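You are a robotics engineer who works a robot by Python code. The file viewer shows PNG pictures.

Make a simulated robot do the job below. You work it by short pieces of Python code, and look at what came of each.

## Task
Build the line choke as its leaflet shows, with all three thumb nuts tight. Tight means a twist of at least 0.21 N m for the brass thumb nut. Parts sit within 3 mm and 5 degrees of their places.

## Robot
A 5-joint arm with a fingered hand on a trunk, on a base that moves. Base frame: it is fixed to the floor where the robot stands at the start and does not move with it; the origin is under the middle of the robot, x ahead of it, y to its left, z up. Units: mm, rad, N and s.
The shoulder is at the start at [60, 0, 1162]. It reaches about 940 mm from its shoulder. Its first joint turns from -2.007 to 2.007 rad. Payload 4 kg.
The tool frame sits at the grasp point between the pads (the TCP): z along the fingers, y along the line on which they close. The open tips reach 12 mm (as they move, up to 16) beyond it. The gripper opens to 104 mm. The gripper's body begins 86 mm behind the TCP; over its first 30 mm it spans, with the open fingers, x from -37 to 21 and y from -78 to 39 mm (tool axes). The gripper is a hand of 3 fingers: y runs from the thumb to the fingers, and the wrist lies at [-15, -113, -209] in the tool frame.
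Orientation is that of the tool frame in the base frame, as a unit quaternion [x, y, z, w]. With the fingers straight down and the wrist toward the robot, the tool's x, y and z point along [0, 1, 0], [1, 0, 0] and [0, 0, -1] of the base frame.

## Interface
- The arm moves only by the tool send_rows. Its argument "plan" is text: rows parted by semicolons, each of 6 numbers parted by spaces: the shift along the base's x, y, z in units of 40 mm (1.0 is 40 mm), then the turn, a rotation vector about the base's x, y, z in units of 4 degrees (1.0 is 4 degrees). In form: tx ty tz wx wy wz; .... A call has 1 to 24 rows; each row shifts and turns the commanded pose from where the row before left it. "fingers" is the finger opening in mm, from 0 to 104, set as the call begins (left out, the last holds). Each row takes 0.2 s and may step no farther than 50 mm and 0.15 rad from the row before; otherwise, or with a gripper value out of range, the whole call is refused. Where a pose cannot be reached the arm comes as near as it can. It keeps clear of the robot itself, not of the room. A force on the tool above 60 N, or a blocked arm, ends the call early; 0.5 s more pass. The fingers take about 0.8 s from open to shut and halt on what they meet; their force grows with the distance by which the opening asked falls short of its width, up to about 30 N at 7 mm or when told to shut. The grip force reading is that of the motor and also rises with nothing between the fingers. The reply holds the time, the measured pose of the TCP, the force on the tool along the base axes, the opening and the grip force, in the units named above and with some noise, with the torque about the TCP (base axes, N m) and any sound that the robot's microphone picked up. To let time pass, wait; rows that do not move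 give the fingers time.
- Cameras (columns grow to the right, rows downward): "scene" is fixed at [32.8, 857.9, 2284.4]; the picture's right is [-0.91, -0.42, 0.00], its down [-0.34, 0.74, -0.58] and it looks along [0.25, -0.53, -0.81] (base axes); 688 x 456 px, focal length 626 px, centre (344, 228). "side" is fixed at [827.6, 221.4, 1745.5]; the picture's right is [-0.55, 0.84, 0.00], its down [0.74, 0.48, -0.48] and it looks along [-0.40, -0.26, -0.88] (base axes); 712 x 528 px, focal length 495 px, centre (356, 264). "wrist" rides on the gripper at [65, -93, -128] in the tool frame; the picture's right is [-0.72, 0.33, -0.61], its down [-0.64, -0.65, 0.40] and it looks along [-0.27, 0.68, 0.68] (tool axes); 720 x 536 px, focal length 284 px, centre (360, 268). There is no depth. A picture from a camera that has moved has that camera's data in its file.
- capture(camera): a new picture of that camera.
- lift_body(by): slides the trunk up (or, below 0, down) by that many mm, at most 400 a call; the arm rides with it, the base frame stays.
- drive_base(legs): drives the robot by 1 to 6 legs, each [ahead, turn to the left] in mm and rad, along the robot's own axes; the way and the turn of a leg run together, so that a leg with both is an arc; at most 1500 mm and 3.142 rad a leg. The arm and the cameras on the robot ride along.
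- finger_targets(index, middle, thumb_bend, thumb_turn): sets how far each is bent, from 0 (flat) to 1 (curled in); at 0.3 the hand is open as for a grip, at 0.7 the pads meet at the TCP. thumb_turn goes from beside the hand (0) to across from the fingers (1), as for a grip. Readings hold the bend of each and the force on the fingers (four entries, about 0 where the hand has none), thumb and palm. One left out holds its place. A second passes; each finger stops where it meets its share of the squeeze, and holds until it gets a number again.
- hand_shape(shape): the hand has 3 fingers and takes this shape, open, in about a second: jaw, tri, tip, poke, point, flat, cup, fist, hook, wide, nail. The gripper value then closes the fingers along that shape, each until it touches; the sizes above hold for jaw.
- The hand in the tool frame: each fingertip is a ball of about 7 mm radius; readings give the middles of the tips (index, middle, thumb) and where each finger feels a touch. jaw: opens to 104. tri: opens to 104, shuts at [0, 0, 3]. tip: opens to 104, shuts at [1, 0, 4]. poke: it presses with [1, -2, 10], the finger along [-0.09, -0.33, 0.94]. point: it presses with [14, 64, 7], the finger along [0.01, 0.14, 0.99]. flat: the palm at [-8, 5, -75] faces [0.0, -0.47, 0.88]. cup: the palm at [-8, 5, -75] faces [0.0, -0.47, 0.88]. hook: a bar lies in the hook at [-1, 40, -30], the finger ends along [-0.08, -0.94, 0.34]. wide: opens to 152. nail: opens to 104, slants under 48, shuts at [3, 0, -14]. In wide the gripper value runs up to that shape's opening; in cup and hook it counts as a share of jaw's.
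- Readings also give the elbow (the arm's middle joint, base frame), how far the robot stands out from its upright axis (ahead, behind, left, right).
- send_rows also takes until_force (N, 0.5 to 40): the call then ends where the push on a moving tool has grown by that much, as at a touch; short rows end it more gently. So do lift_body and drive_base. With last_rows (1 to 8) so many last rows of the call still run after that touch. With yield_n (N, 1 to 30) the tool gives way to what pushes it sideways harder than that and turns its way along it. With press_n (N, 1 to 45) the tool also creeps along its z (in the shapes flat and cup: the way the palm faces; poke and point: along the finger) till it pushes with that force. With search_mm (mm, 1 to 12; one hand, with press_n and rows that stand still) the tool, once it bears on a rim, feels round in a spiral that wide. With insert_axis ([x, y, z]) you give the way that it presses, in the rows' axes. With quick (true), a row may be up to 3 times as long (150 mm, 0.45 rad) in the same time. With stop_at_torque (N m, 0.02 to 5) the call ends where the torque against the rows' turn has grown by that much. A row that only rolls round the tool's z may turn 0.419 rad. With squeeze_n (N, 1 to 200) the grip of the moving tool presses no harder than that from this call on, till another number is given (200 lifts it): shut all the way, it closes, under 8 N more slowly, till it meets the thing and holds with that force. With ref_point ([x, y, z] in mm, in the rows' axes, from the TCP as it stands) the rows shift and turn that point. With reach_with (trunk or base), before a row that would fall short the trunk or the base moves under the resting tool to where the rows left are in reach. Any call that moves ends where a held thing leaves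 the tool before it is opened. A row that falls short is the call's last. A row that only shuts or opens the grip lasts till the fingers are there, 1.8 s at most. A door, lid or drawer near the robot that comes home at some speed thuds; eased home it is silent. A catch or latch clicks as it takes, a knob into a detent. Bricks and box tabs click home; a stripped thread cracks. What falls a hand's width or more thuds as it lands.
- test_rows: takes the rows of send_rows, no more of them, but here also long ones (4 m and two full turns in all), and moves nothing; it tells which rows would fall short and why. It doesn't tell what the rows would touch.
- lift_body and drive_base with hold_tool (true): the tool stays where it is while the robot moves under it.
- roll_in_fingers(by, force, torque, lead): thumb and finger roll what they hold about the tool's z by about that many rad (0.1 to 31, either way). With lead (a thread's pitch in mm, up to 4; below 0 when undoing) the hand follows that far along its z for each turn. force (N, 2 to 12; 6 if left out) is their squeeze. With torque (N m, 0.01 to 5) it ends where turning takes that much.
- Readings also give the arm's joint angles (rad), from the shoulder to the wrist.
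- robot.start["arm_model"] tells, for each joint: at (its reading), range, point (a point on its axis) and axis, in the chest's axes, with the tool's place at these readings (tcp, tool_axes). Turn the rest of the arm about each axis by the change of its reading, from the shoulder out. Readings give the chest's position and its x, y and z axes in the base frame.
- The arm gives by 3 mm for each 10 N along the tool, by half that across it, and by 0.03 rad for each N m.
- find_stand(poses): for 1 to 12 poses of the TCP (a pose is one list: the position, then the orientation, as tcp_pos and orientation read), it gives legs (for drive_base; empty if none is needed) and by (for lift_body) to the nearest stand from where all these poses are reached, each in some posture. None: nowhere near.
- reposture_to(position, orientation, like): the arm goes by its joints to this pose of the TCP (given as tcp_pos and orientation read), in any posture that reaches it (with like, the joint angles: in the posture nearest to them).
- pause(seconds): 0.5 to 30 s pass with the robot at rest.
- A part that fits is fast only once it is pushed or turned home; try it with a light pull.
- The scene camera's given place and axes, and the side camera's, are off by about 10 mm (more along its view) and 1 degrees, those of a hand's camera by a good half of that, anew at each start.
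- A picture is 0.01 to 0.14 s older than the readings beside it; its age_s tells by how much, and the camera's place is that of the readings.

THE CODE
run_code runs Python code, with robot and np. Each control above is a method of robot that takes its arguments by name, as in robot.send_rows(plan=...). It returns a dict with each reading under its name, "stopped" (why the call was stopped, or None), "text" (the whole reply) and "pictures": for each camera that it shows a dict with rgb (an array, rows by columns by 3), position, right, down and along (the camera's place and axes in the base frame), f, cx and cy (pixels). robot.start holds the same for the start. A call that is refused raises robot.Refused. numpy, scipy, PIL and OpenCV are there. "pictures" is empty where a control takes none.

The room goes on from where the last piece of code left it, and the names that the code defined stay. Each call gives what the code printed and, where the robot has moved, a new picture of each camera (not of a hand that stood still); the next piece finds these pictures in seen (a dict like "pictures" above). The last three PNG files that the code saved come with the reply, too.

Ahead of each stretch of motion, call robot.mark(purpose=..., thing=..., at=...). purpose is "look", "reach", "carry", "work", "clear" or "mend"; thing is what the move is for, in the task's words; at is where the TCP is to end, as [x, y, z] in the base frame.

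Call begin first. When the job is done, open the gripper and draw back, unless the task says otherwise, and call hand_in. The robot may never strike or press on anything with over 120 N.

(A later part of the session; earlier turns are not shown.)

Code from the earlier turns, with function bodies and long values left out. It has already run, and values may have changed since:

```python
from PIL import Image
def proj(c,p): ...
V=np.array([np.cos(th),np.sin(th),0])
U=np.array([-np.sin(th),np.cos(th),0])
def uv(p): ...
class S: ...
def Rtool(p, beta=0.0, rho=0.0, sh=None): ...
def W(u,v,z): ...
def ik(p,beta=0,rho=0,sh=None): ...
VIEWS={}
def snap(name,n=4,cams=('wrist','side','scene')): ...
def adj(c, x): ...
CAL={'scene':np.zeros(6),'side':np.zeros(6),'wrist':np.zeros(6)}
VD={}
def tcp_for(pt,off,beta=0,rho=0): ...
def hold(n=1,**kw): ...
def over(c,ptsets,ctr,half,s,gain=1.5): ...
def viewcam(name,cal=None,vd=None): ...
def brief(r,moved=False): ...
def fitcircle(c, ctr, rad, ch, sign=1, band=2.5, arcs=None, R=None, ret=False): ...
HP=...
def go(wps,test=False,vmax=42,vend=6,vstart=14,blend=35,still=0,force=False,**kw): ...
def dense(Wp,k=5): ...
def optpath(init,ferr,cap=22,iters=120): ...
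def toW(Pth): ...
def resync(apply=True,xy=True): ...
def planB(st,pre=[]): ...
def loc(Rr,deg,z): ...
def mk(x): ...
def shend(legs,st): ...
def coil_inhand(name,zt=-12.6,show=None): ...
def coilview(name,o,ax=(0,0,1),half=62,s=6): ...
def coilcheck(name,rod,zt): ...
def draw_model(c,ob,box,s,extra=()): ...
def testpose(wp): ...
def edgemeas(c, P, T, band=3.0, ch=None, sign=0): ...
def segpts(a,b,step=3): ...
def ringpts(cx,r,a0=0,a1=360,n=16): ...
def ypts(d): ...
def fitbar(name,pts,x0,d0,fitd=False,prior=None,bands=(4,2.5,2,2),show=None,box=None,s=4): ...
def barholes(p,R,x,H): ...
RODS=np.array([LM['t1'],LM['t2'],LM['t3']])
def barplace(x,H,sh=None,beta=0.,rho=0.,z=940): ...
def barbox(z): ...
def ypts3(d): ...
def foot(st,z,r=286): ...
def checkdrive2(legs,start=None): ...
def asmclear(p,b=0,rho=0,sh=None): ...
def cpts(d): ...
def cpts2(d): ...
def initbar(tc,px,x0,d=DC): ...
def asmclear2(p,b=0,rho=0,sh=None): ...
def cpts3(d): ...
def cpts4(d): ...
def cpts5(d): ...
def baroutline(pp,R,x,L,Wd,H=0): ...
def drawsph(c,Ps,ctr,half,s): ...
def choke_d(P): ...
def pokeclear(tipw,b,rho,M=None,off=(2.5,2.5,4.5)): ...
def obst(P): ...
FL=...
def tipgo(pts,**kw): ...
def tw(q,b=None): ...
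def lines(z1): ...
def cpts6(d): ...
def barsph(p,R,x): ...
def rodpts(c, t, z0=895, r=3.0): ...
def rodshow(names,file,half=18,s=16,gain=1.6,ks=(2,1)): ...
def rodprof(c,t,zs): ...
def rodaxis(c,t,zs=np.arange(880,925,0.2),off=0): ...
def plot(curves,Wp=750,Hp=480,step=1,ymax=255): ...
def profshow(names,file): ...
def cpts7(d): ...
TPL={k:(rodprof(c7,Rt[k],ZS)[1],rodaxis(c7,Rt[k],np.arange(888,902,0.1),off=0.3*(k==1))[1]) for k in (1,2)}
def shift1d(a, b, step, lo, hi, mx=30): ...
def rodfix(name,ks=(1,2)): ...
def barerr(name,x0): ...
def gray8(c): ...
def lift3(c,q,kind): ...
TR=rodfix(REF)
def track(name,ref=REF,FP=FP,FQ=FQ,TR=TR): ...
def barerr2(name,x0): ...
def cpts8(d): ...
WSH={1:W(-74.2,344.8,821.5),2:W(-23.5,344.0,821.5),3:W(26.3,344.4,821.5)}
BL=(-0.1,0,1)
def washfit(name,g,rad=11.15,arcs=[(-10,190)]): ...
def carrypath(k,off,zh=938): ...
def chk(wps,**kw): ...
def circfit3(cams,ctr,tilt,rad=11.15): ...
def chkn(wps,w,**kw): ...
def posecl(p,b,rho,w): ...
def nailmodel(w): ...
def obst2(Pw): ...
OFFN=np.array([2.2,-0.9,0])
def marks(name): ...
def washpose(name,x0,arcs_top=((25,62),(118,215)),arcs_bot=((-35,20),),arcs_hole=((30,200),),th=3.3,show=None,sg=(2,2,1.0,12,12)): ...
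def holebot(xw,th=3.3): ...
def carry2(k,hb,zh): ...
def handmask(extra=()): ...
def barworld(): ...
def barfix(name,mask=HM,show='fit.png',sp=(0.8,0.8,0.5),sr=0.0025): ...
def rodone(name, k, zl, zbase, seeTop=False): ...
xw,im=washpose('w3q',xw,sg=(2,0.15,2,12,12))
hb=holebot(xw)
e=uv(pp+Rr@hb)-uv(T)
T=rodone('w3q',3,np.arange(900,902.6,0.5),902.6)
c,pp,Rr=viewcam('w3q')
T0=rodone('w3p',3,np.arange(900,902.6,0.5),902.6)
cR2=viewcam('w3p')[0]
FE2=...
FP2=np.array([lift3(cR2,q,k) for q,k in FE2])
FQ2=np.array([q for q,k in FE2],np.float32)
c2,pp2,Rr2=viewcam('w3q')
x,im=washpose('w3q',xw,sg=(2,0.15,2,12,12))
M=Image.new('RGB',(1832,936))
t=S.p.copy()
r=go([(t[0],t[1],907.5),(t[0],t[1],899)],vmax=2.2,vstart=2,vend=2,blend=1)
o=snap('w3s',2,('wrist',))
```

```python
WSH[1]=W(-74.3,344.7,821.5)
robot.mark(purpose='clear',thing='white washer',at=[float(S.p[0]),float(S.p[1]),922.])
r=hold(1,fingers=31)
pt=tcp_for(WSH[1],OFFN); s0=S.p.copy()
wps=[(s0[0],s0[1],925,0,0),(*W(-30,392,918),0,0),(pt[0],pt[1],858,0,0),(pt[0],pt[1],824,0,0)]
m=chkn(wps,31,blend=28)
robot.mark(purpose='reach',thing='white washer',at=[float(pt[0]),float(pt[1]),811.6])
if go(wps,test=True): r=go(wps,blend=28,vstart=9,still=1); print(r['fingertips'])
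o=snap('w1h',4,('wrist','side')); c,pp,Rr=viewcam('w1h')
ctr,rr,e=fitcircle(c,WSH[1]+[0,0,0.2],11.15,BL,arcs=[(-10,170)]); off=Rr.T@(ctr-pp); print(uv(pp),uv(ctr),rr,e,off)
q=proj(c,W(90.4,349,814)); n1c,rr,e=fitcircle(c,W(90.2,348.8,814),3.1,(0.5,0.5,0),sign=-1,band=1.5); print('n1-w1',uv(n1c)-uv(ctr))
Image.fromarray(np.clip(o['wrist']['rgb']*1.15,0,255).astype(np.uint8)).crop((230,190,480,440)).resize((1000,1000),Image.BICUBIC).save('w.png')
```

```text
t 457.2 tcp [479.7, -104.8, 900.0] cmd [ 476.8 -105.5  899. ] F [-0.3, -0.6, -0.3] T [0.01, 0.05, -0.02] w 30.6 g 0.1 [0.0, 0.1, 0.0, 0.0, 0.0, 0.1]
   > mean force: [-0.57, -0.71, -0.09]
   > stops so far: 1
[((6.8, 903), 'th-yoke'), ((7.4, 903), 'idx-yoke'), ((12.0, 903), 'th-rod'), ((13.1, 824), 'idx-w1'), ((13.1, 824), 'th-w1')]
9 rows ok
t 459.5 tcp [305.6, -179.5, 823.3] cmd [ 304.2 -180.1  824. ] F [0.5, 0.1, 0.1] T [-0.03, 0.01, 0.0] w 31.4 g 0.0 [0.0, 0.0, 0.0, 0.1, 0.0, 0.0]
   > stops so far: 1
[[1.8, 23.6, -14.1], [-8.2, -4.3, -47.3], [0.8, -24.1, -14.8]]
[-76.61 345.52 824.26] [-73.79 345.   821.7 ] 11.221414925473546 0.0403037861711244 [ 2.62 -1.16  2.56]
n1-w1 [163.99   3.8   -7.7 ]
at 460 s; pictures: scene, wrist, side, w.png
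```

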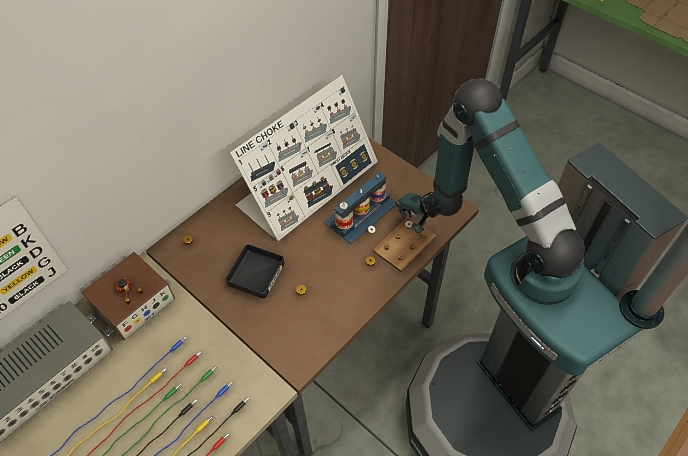

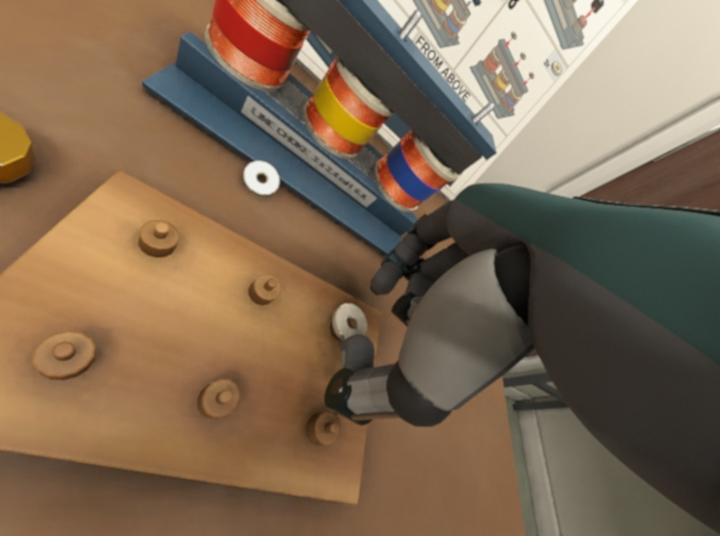

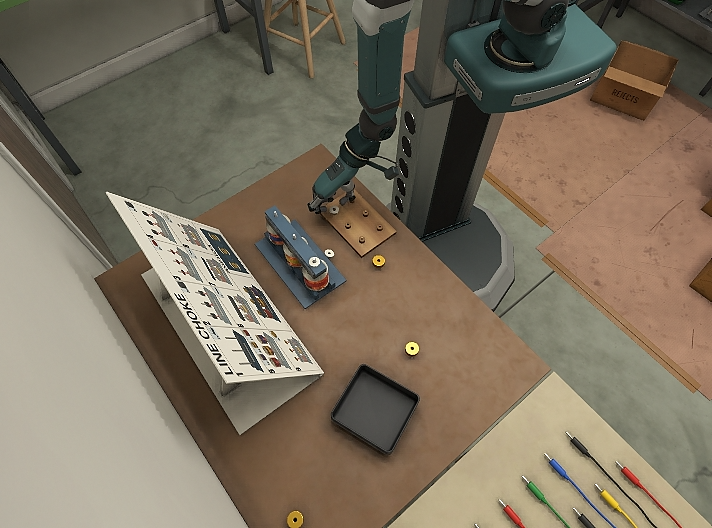

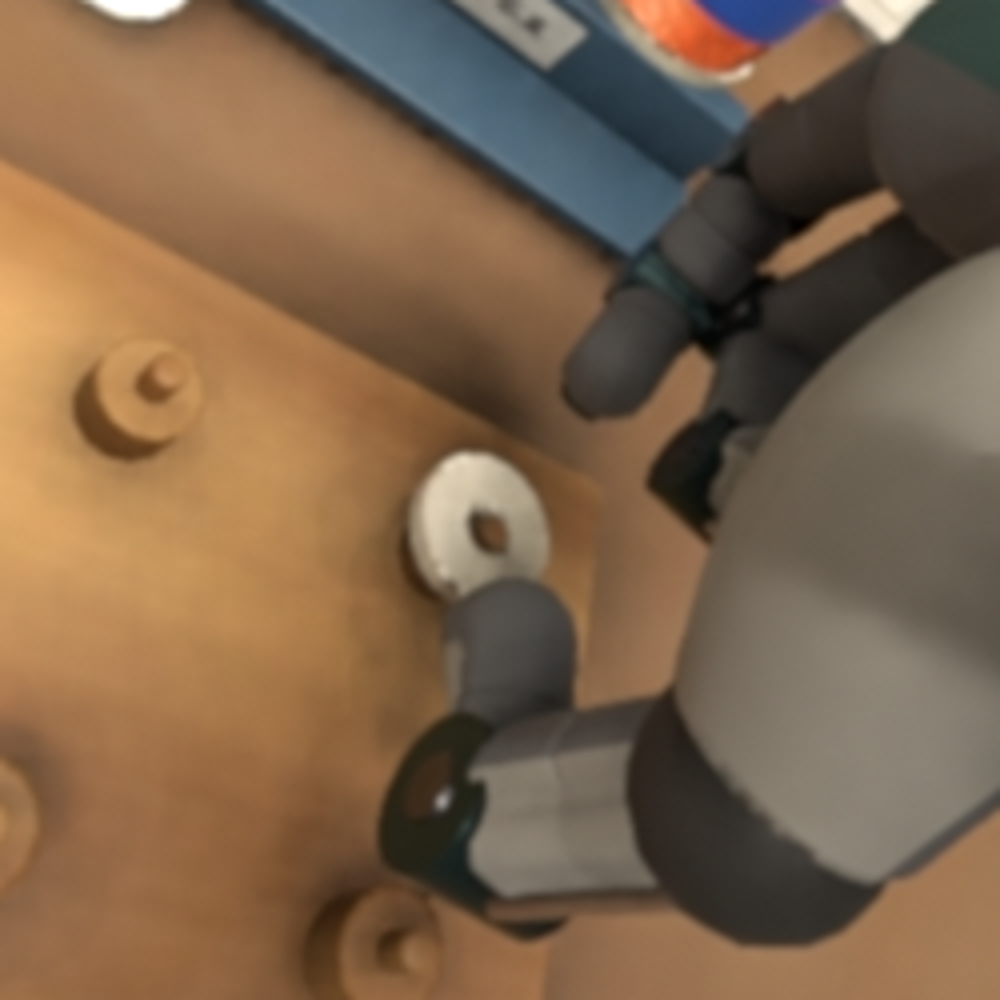

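```python
t=S.p+S.R@np.array([0.6,-0.1,0])
r=go([(t[0],t[1],811.6)],vmax=5,vstart=4,vend=2,still=1)
o=snap('w1t',3,('wrist',)); c,pp,Rr=viewcam('w1t'); ctr,rr,e=fitcircle(c,WSH[1]+[0,0,0.2],11.15,BL,arcs=[(-10,170)]); off=Rr.T@(ctr-pp); print(uv(pp),uv(ctr),rr,off)
x,im=washpose('w1t',[2.5,-1,-10,0,0],arcs_top=((25,215),),sg=(2,2,1,1,1))
if abs(off[2]+10)<0.9 and abs(off[0]-2.3)<1.2:
    r=hold(6,fingers=0,squeeze_n=5); print(r['fingertips'])
    if r['finger forces'][4]>2.5:
        robot.mark(purpose='carry',thing='white washer',at=[float(RODS[0][0]),float(RODS[0][1]),899.])
        r=go([(t[0],t[1],826)],vmax=7,vstart=3,vend=5,still=1); print(r['fingertips'])
    o=snap('w1l',3,('wrist',)); xw,im=washpose('w1l',[3.4,-1.7,-9,-5,-2],sg=(2,0.15,2,12,12))
im.save('w.png')
```

```text
t 460.7 tcp [304.2, -180.1, 812.5] cmd [ 304.4 -179.5  811.6] F [0.0, -0.3, 0.6] T [0.01, 0.01, -0.01] w 31.4 g 0.1 [0.0, 0.0, 0.0, 0.1, 0.0, 0.0]
   > stops so far: 1
[-75.75 345.27 811.7 ] [-73.31 344.27 821.7 ] 11.263259039836758 [ 2.15 -1.53 -9.99]
w1t washer [ 0.7   0.53 -7.51 -1.54  0.45] sd [0.29 0.47 0.55 0.96 0.71] med 0.1
t 462.7 tcp [305.0, -178.5, 813.1] cmd [ 304.4 -179.5  811.6] F [-0.4, -0.8, 1.6] T [0.03, 0.04, 0.01] w 16.0 g 4.6 [5.8, 0.0, 0.0, 0.1, 6.7, 0.1]
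   > mean force: [-0.03, -0.02, 0.73]
   > touch: [[1.5, 9.2, -8.2], -, [2.9, -12.8, -9.5]]
   > stops so far: 1
[[3.0, 14.1, -13.2], [-7.9, -3.2, -53.9], [3.9, -18.6, -14.7]]
t 463.7 tcp [304.4, -179.7, 826.3] cmd [ 304.4 -179.5  826. ] F [0.4, -1.7, -0.1] T [-0.02, -0.02, -0.03] w 15.9 g 4.5 [4.7, 0.1, 0.1, 0.0, 4.6, 0.0]
   > touch: [[1.0, 8.7, -7.8], -, [2.9, -13.1, -8.2]]
   > stops so far: 1
[[3.0, 12.7, -12.4], [-7.6, -2.1, -56.8], [3.9, -18.6, -14.7]]
w1l washer [ 0.82 -1.74 -7.65 -1.58  0.57] sd [0.15 0.16 0.26 1.38 0.83] med 0.22
at 464 s; pictures: scene, wrist, side, w.png
```

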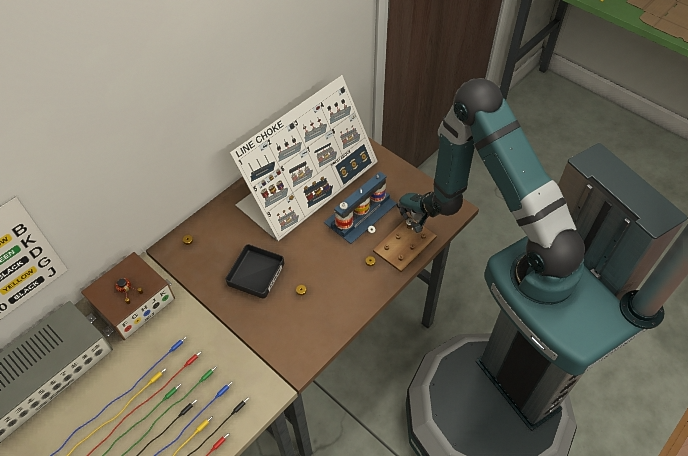

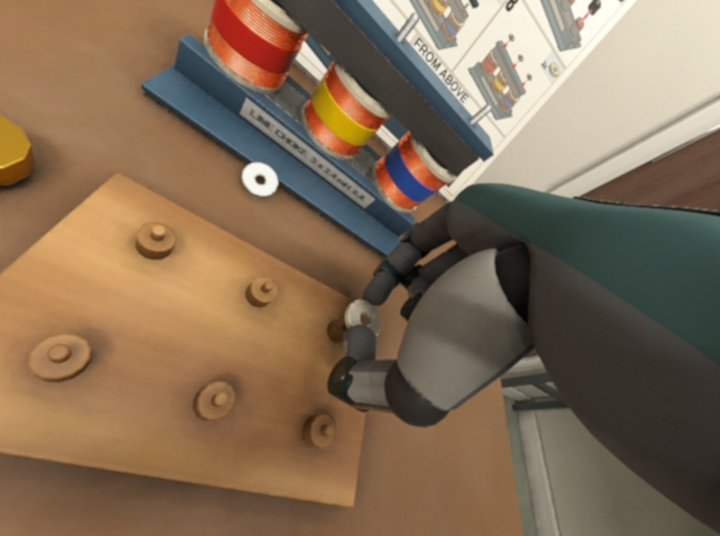

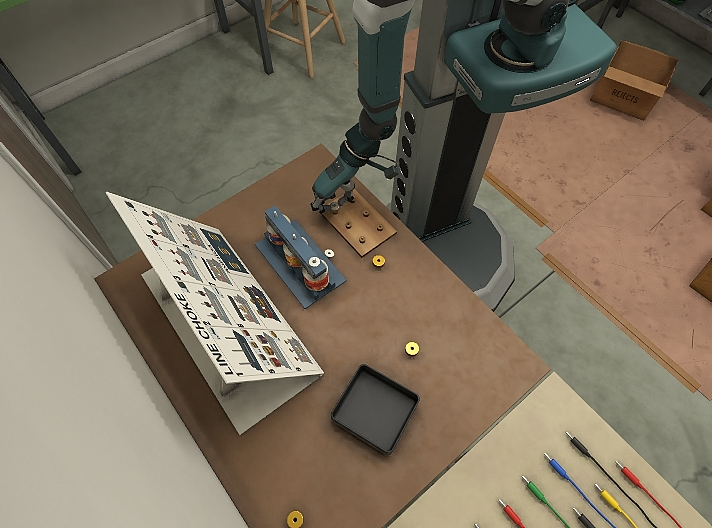

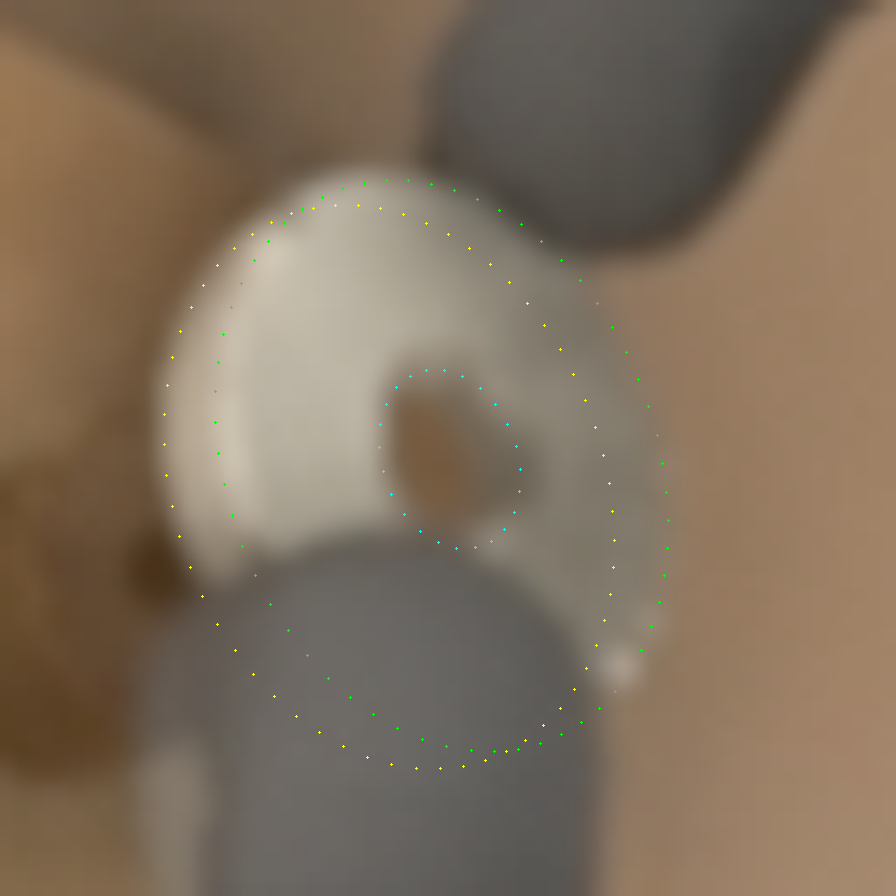

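```python
xw,im=washpose('w1l',[1.1,-2.2,-8.3,-1,0],sg=(2,0.1,2,12,12)); hb=holebot(xw)
wps,pt=carry2(1,hb,926)
if chkn(wps,16,blend=45)>3 and go(wps,test=True):
    r=go(wps,vmax=30,vstart=8,vend=4,blend=45,still=1); print(r['fingertips'])
o=snap('w1p',4,('wrist','side'))
if not r['stopped']:
    T=rodone('w1p',1,np.arange(901,909,0.5),902.6); c,pp,Rr=viewcam('w1p')
    xw,im=washpose('w1p',xw,sg=(2,0.1,2,12,12)); hb=holebot(xw); e=uv(pp+Rr@hb)-uv(T); print('hole-rod',e.round(2),uv(pp))
    M=Image.new('RGB',(1832,936)); M.paste(over(c,[rodpts(c,T+[0,0,1],903)],T,36,13,1.4),(0,0)); M.paste(im,(936,0)); M.save('w.png')
```

```text
w1l washer [ 1.05 -2.21 -8.15 -2.11  1.39] sd [0.12 0.1  0.19 1.29 0.74] med 0.18
[((15.6, 830), 'idx-w1'), ((15.7, 830), 'th-w1'), ((16.6, 927), 'idx-rod'), ((18.9, 926), 'th-rod'), ((25.2, 830), 'idx-board')]
8 rows ok
t 466.1 tcp [431.7, -236.6, 924.5] cmd [ 431. -237.  926.] F [-0.2, 0.6, 0.0] T [0.02, -0.01, 0.03] w 15.9 g 5.5 [4.6, 0.0, 0.1, 0.0, 4.6, 0.0]
   > touch: [[1.2, 8.0, -8.0], -, [3.1, -12.0, -7.7]]
   > stops so far: 1
[[3.0, 12.7, -12.4], [-7.6, -2.1, -56.8], [3.9, -18.6, -14.7]]
rod 1 shift [ 0.42 -0.35  0.  ] corr 0.998 0.999
w1p washer [ 1.26 -2.2  -7.95 -2.12  3.88] sd [0.1  0.1  0.19 1.2  0.69] med 0.25
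hole-rod [ 0.22  1.46 14.93] [-91.05 483.64 925.15]
at 466 s; pictures: scene, wrist, side, w.png
```

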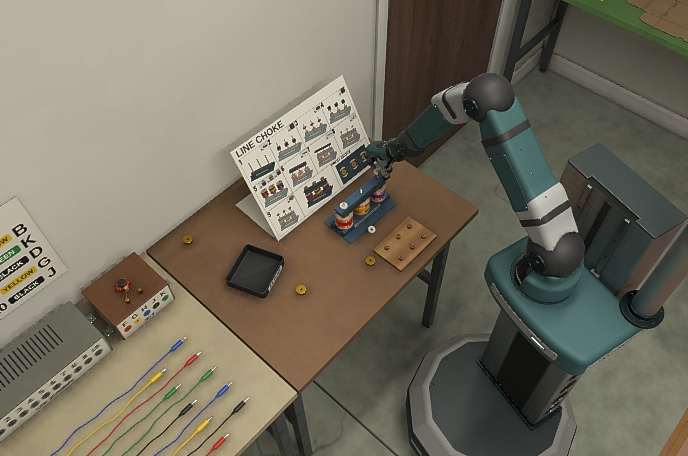

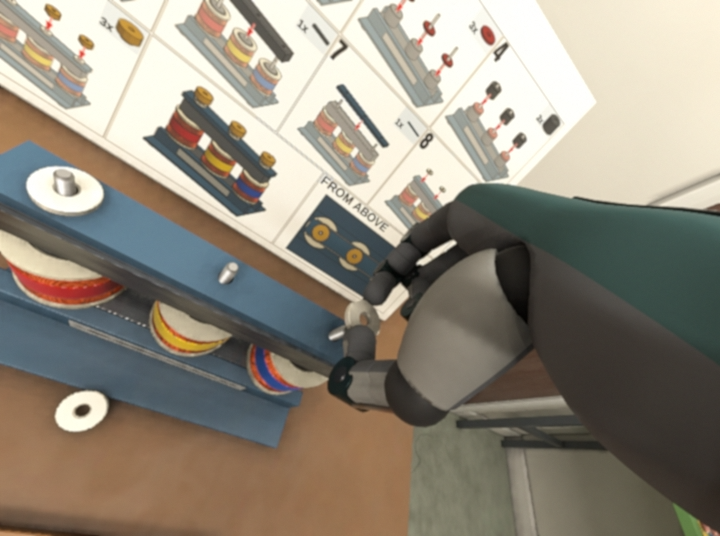

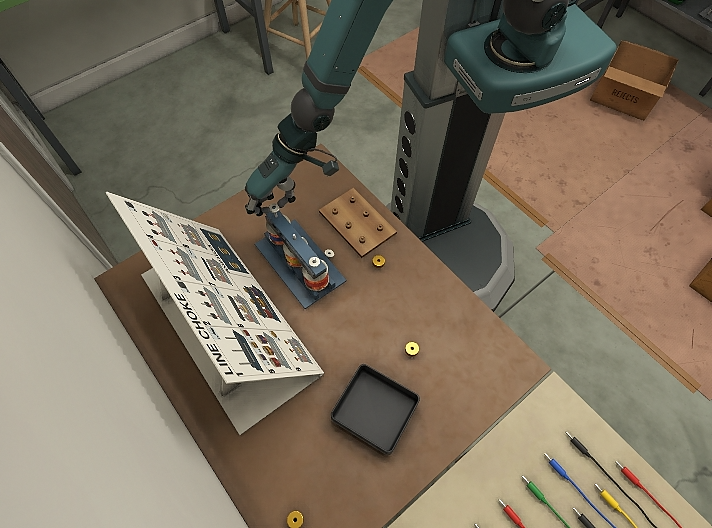

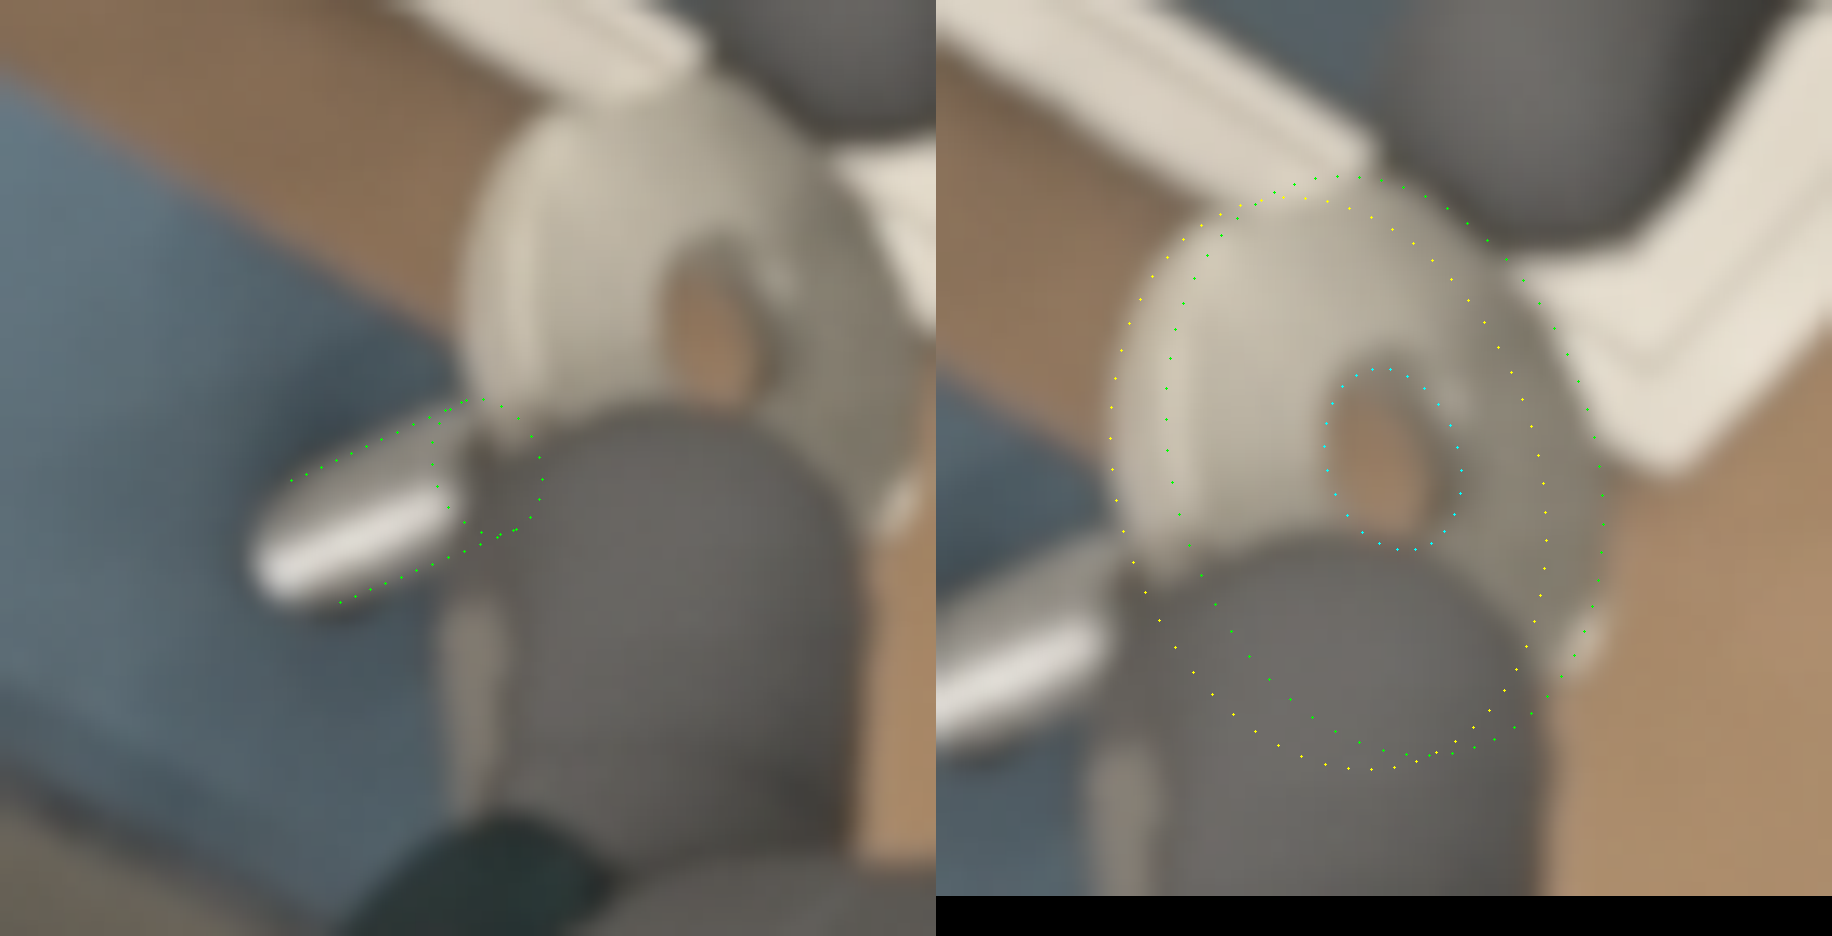

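```python
t=S.p-e[0]*U-e[1]*V
r=go([(t[0],t[1],920),(t[0],t[1],914.6)],vmax=5,vstart=4,vend=2,blend=3,still=1)
o=snap('w1q',3,('wrist',)); T=rodone('w1q',1,np.arange(900,902.6,0.5),902.6); c,pp,Rr=viewcam('w1q')
xw,im=washpose('w1q',xw,sg=(2,0.1,2,12,12)); hb=holebot(xw); e=uv(pp+Rr@hb)-uv(T); print('hole-rod',e.round(2),uv(pp))
M=Image.new('RGB',(1832,936)); M.paste(over(c,[rodpts(c,T+[0,0,1],903)],T,36,13,1.4),(0,0)); M.paste(im,(936,0)); M.save('w.png')
if np.hypot(*e[:2])<0.55 and abs(xw[4])<11:
    t=S.p-0.6*(e[0]*U+e[1]*V)
    r=go([(t[0],t[1],913.4),(t[0],t[1],899.5)],vmax=2.4,vstart=1.5,vend=2,blend=0.5); print(r['fingertips'])
    o=snap('w1s',2,('wrist',))
    Image.fromarray(np.clip(o['wrist']['rgb']*1.15,0,255).astype(np.uint8)).crop((300,260,420,380)).resize((960,960),Image.BICUBIC).save('w2.png')
```

```text
t 467.1 tcp [431.3, -235.9, 914.9] cmd [ 429.6 -236.7  914.6] F [0.1, 0.8, 0.3] T [0.01, -0.01, -0.04] w 15.9 g 5.2 [4.5, 0.0, 0.1, 0.0, 4.6, 0.0]
   > touch: [[0.3, 8.5, -7.4], -, [2.6, -12.4, -7.7]]
   > stops so far: 1
rod 1 shift [0.44 0.36 0.  ] corr 0.982 1.0
w1q washer [ 1.48 -2.19 -8.24 -2.4   2.58] sd [0.12 0.1  0.2  1.65 0.82] med 0.25
hole-rod [0.5  0.01 4.89] [-90.9  482.84 914.83]
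t 468.8 tcp [429.4, -235.8, 904.0] cmd [ 429.5 -237.   904. ] F [0.4, 0.4, -0.1] T [-0.01, 0.04, 0.0] w 3.6 g 0.0 [0.1, 0.0, 0.0, 0.1, 0.1, 0.1]
   > stops so far: 1
   > stopped in row 7: the held thing left the tool; the commanded pose is now the measured one
[[3.4, 8.1, -11.7], [-8.5, -4.1, -49.3], [2.4, -11.8, -14.2]]
at 469 s; pictures: scene, wrist, side, w.png, w2.png
```

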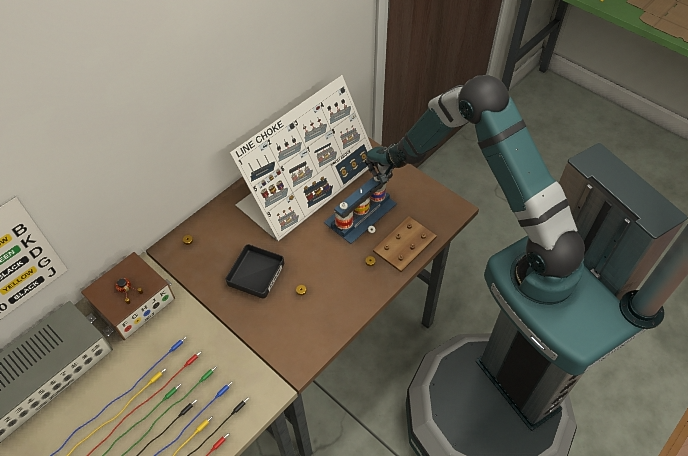

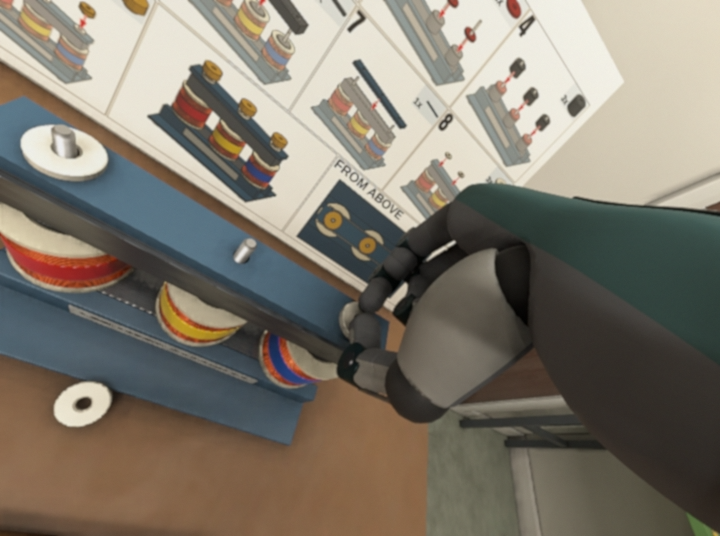

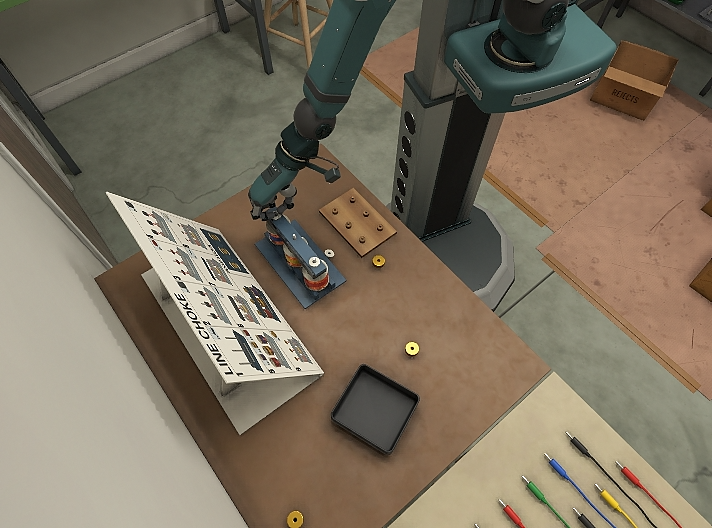

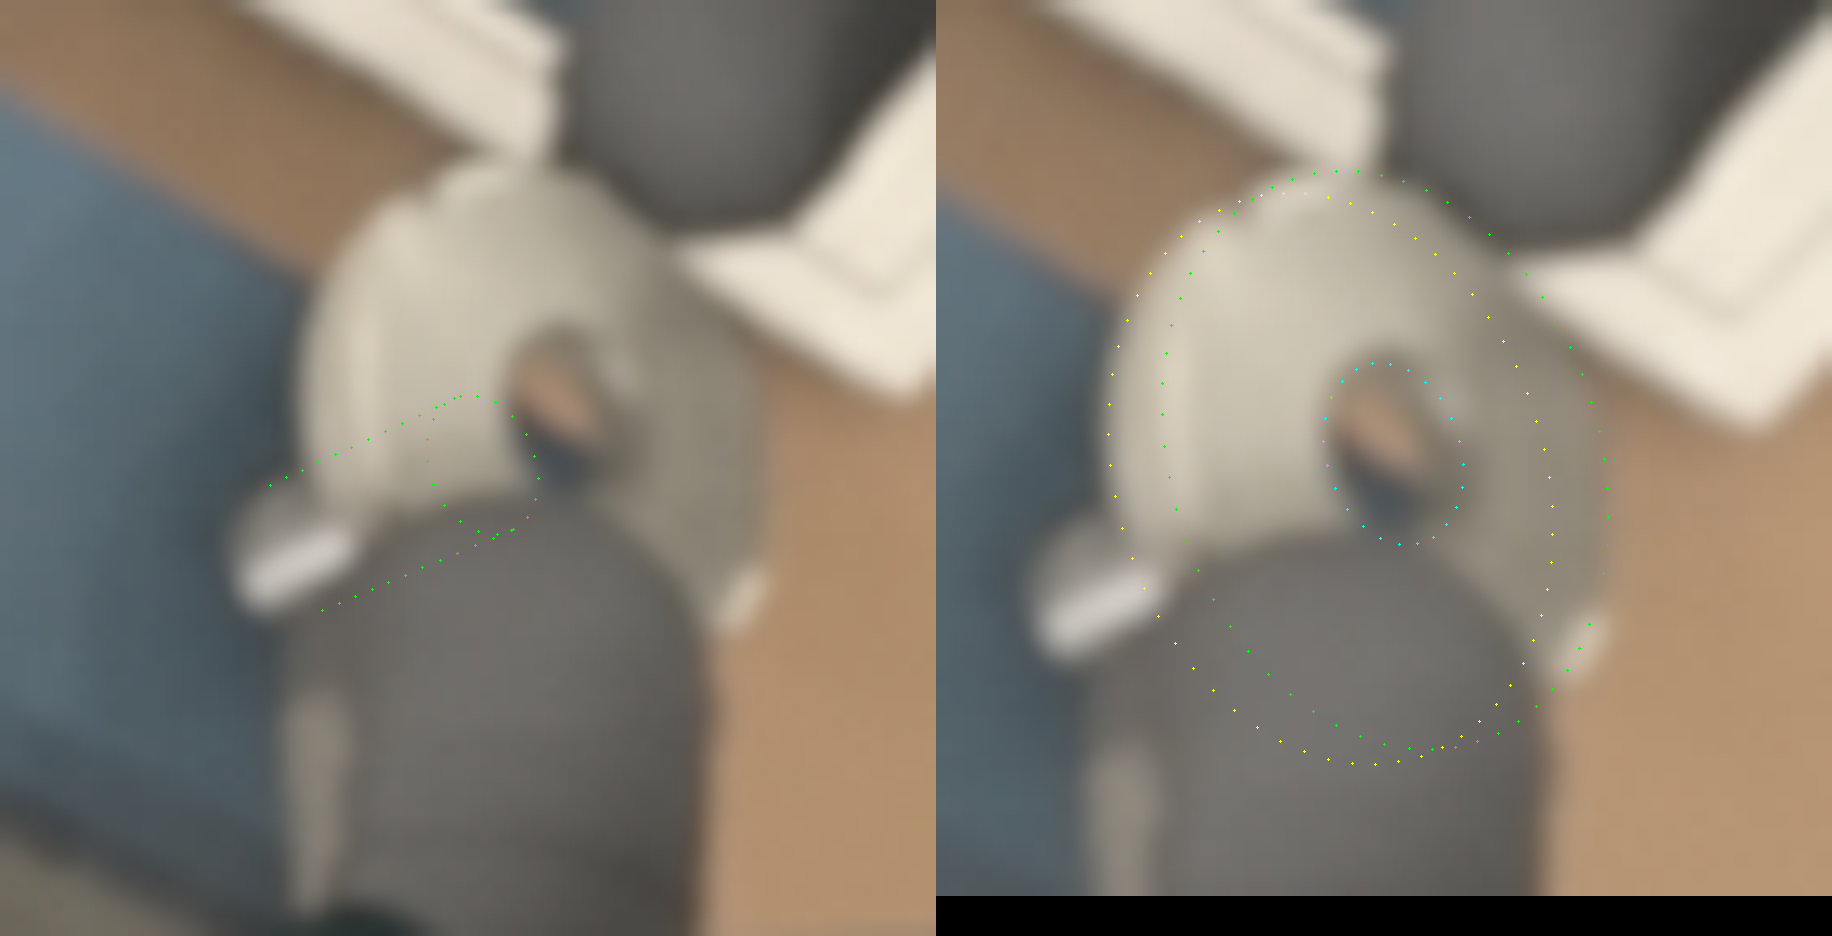

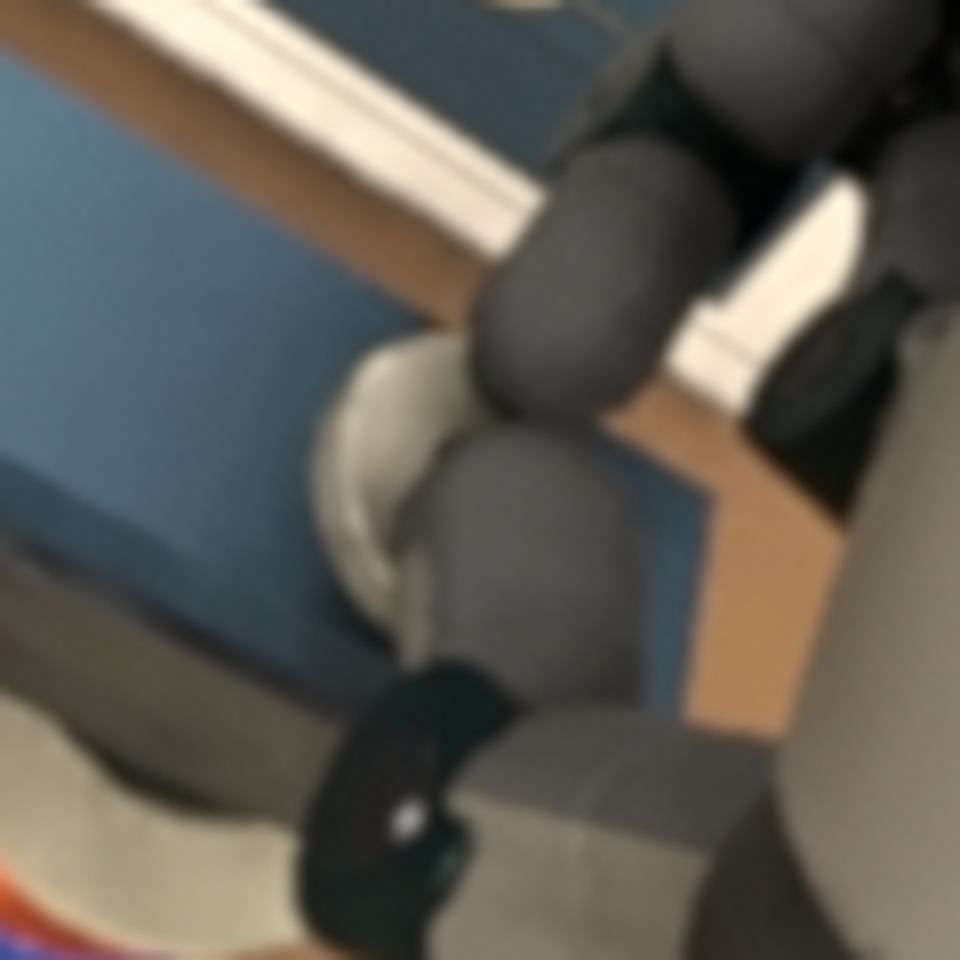

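```python
resync(); print(uv(S.p)); print({k:v.shape for k,v in FL.items()}); print([VIEWS[n]['r']['fingertips'][1] for n in ('fl','fl2','fl3','ps1','ps2','ps3','now0')])
cw=viewcam('w1p')[0]; cs=adj(VIEWS['w1p']['side'],CAL['side']); c2=viewcam('w1h')[0]
x,P=circfit3([cw,cs,c2],W(3.7,419.7,806.2),np.array([-0.35,0])); print(uv(x[:3]),np.degrees(x[3:])); WFALL=x[:3].copy()
be=np.radians(28); ddf=np.zeros(3)
def flcl(w):
    p=np.array(w[:3]); R=Rtool(p,w[3],0); out=[]
    for n,Pm in list(FL.items())+[('cam',HP['cam']),('roll',HP['roll'])]:
        for k,v_ in obst2(np.c_[p+Pm[:,:3]@R.T,Pm[:,3]]).items(): out.append((round(float(v_.min()),1),n+'-'+k))
    return sorted(out)[:3]
for q in [(2,412,856),(3.7,417.7,812),(8,408,808.5),(85,410,808.5),(125,420,808.5)]:
    w=tw(q); print(uv(w[:3]).round(1),flcl(w),round(ik(np.array(w[:3]),be,0)['D']))
s0=S.p.copy(); wps=[(s0[0],s0[1],926,0,0),(*W(-50,400,926),np.radians(12),0),tw((2,412,856))]
chkn(wps,20,blend=30); go(wps+[tw((3.7,417.7,812)),tw((125,420,808.5))],test=True)
```

```text
cmd offset [0.24 1.17 0.27]
[-90.68 481.71 904.27]
{'mid': (27, 4), 'index': (25, 4), 'thumb': (30, 4), 'palm': (24, 4), 'roll': (5, 4), 'cam': (10, 4), 'wrist': (1, 4)}
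[[-10.7, 96.6, -11.3], [-10.0, 105.5, -19.5], [-10.0, 105.5, -19.5], [-10.5, 106.1, -20.3], [-9.7, 104.9, -19.2], [-11.3, 106.0, -19.6], [-11.3, 106.0, -19.6]]
[  3.76 418.45 806.72] [-22.71  -3.33]
[ 15.1 310.2 888.5] [(39.5, 'mid-coil'), (46.0, 'mid-yoke'), (46.5, 'mid-rail')] 390
[ 16.4 315.9 844.5] [(32.3, 'mid-rail'), (34.6, 'mid-coil'), (37.2, 'index-rail')] 406
[ 19.8 306.1 841. ] [(27.0, 'index-board'), (27.4, 'mid-board'), (33.6, 'index-w3')] 398
[ 80.7 307.5 841. ] [(37.7, 'mid-board'), (40.9, 'mid-rail'), (47.7, 'mid-coil')] 406
[113.  318.1 841. ] [(54.5, 'mid-rail'), (64.1, 'mid-coil'), (65.0, 'mid-yoke')] 422
[((8.4, 908), 'idx-rod'), ((8.4, 908), 'th-rod'), ((11.3, 908), 'idx-yoke'), ((11.8, 908), 'th-yoke'), ((21.3, 908), 'mid-rod')]
12 rows ok
at 469 s; pictures: scene, wrist, side
```

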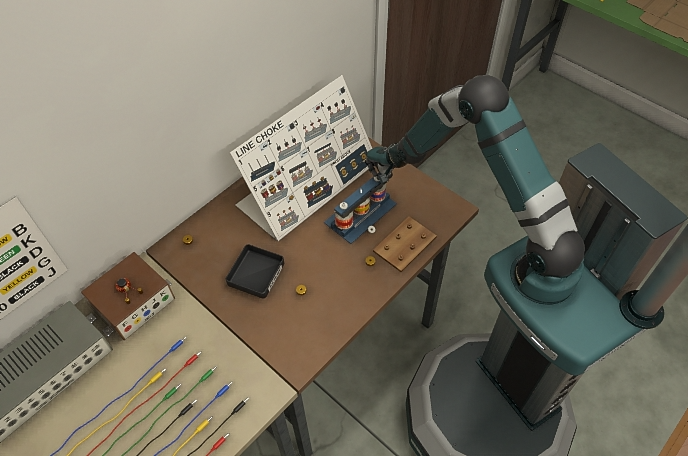

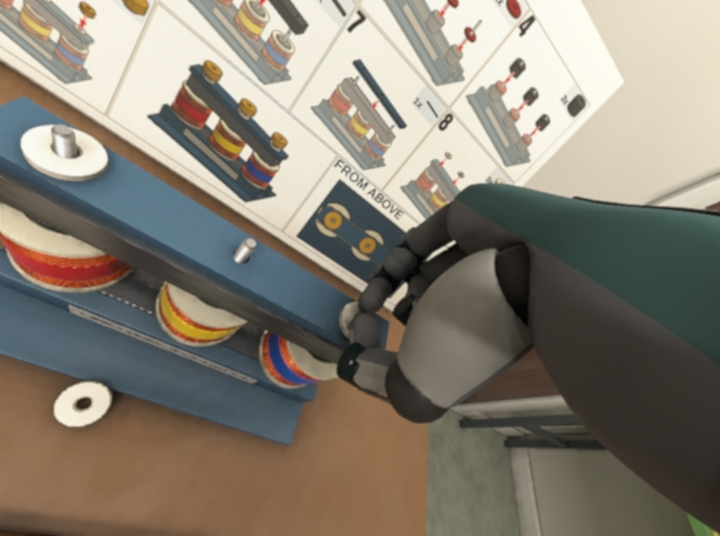

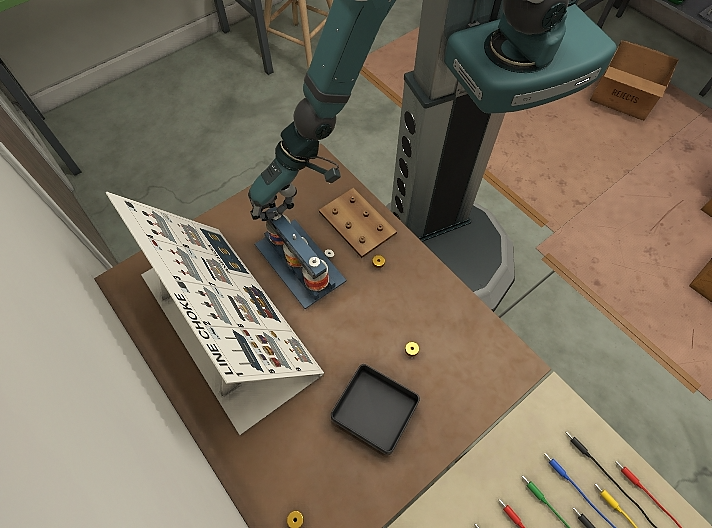

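```python
robot.mark(purpose='clear',thing='white washer',at=[float(S.p[0]),float(S.p[1]),926.])
r=hold(1,fingers=22)
robot.mark(purpose='mend',thing='white washer',at=[float(x) for x in tw((3.7,416.8,812))[:3]])
r=go(wps,blend=30,vstart=9)
r=robot.hand_shape(shape='flat'); brief(r); print(r['fingertips'])
r=go([tw((3.7,415.5,835)),tw((3.7,416,820))],vmax=12,vstart=8,vend=4,blend=8,still=1); print(r['fingertips'])
o=snap('fw1',4,('wrist','side')); c,pp,Rr=viewcam('fw1'); tip=pp+Rr@np.array(r['fingertips'][1]); print(uv(pp),uv(S.p),uv(tip))
cs=adj(o['side'],CAL['side'])
def ballring(c,p,r=7):
    dv=p-np.asarray(c['position']); dv/=np.linalg.norm(dv); e1=np.cross(dv,[0,0,1]); e1/=np.linalg.norm(e1); e2=np.cross(dv,e1)
    return np.array([p+r*(np.cos(a)*e1+np.sin(a)*e2) for a in np.linspace(0,6.28,30)])
M=Image.new('RGB',(1800,900)); M.paste(over(c,[P,ballring(c,tip)],tip,45,10,1.5),(0,0)); M.paste(over(cs,[P,ballring(cs,tip)],tip,22,20.4,1.4),(900,0)); M.save('w.png')
```

```text
t 469.6 tcp [429.5, -235.9, 904.1] cmd [ 429.7 -235.9  904.3] F [0.5, -0.6, 0.2] T [-0.01, -0.01, 0.01] w 22.4 g 0.0 [0.0, 0.0, 0.0, 0.0, 0.0, 0.1]
   > mean force: [-0.16, 0.25, 0.0]
   > stops so far: 1
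t 471.8 tcp [298.2, -81.4, 889.3] cmd [299.6 -82.1 888.5] F [0.2, 0.5, -0.5] T [-0.02, -0.02, 0.0] w 22.4 g 0.0 [0.1, 0.1, 0.0, 0.0, 0.1, 0.0]
   > stops so far: 1
t 472.7 tcp [298.5, -81.5, 889.4] cmd [299.6 -82.1 888.5] F [-0.4, -0.5, -0.6] T [0.02, -0.01, -0.02] w 96.2 g 0.1 [0.0, 0.0, 0.0, 0.0, 0.1, 0.0]
   > stops so far: 1
[[9.8, 90.6, -20.4], [-10.3, 102.8, -16.6], [47.0, 52.7, -45.7]]
t 474.1 tcp [303.3, -82.1, 852.8] cmd [303.7 -82.  852.5] F [0.0, -0.6, -0.2] T [-0.01, 0.01, 0.0] w 96.2 g 0.1 [0.0, 0.0, 0.1, 0.1, 0.0, 0.0]
   > stops so far: 1
[[11.7, 96.3, -25.7], [-10.7, 106.4, -18.1], [39.5, 56.1, -47.6]]
[ 15.61 314.06 852.41] [ 16.38 314.18 852.53] [  3.33 416.35 818.53]
at 474 s; pictures: scene, wrist, side, w.png
```

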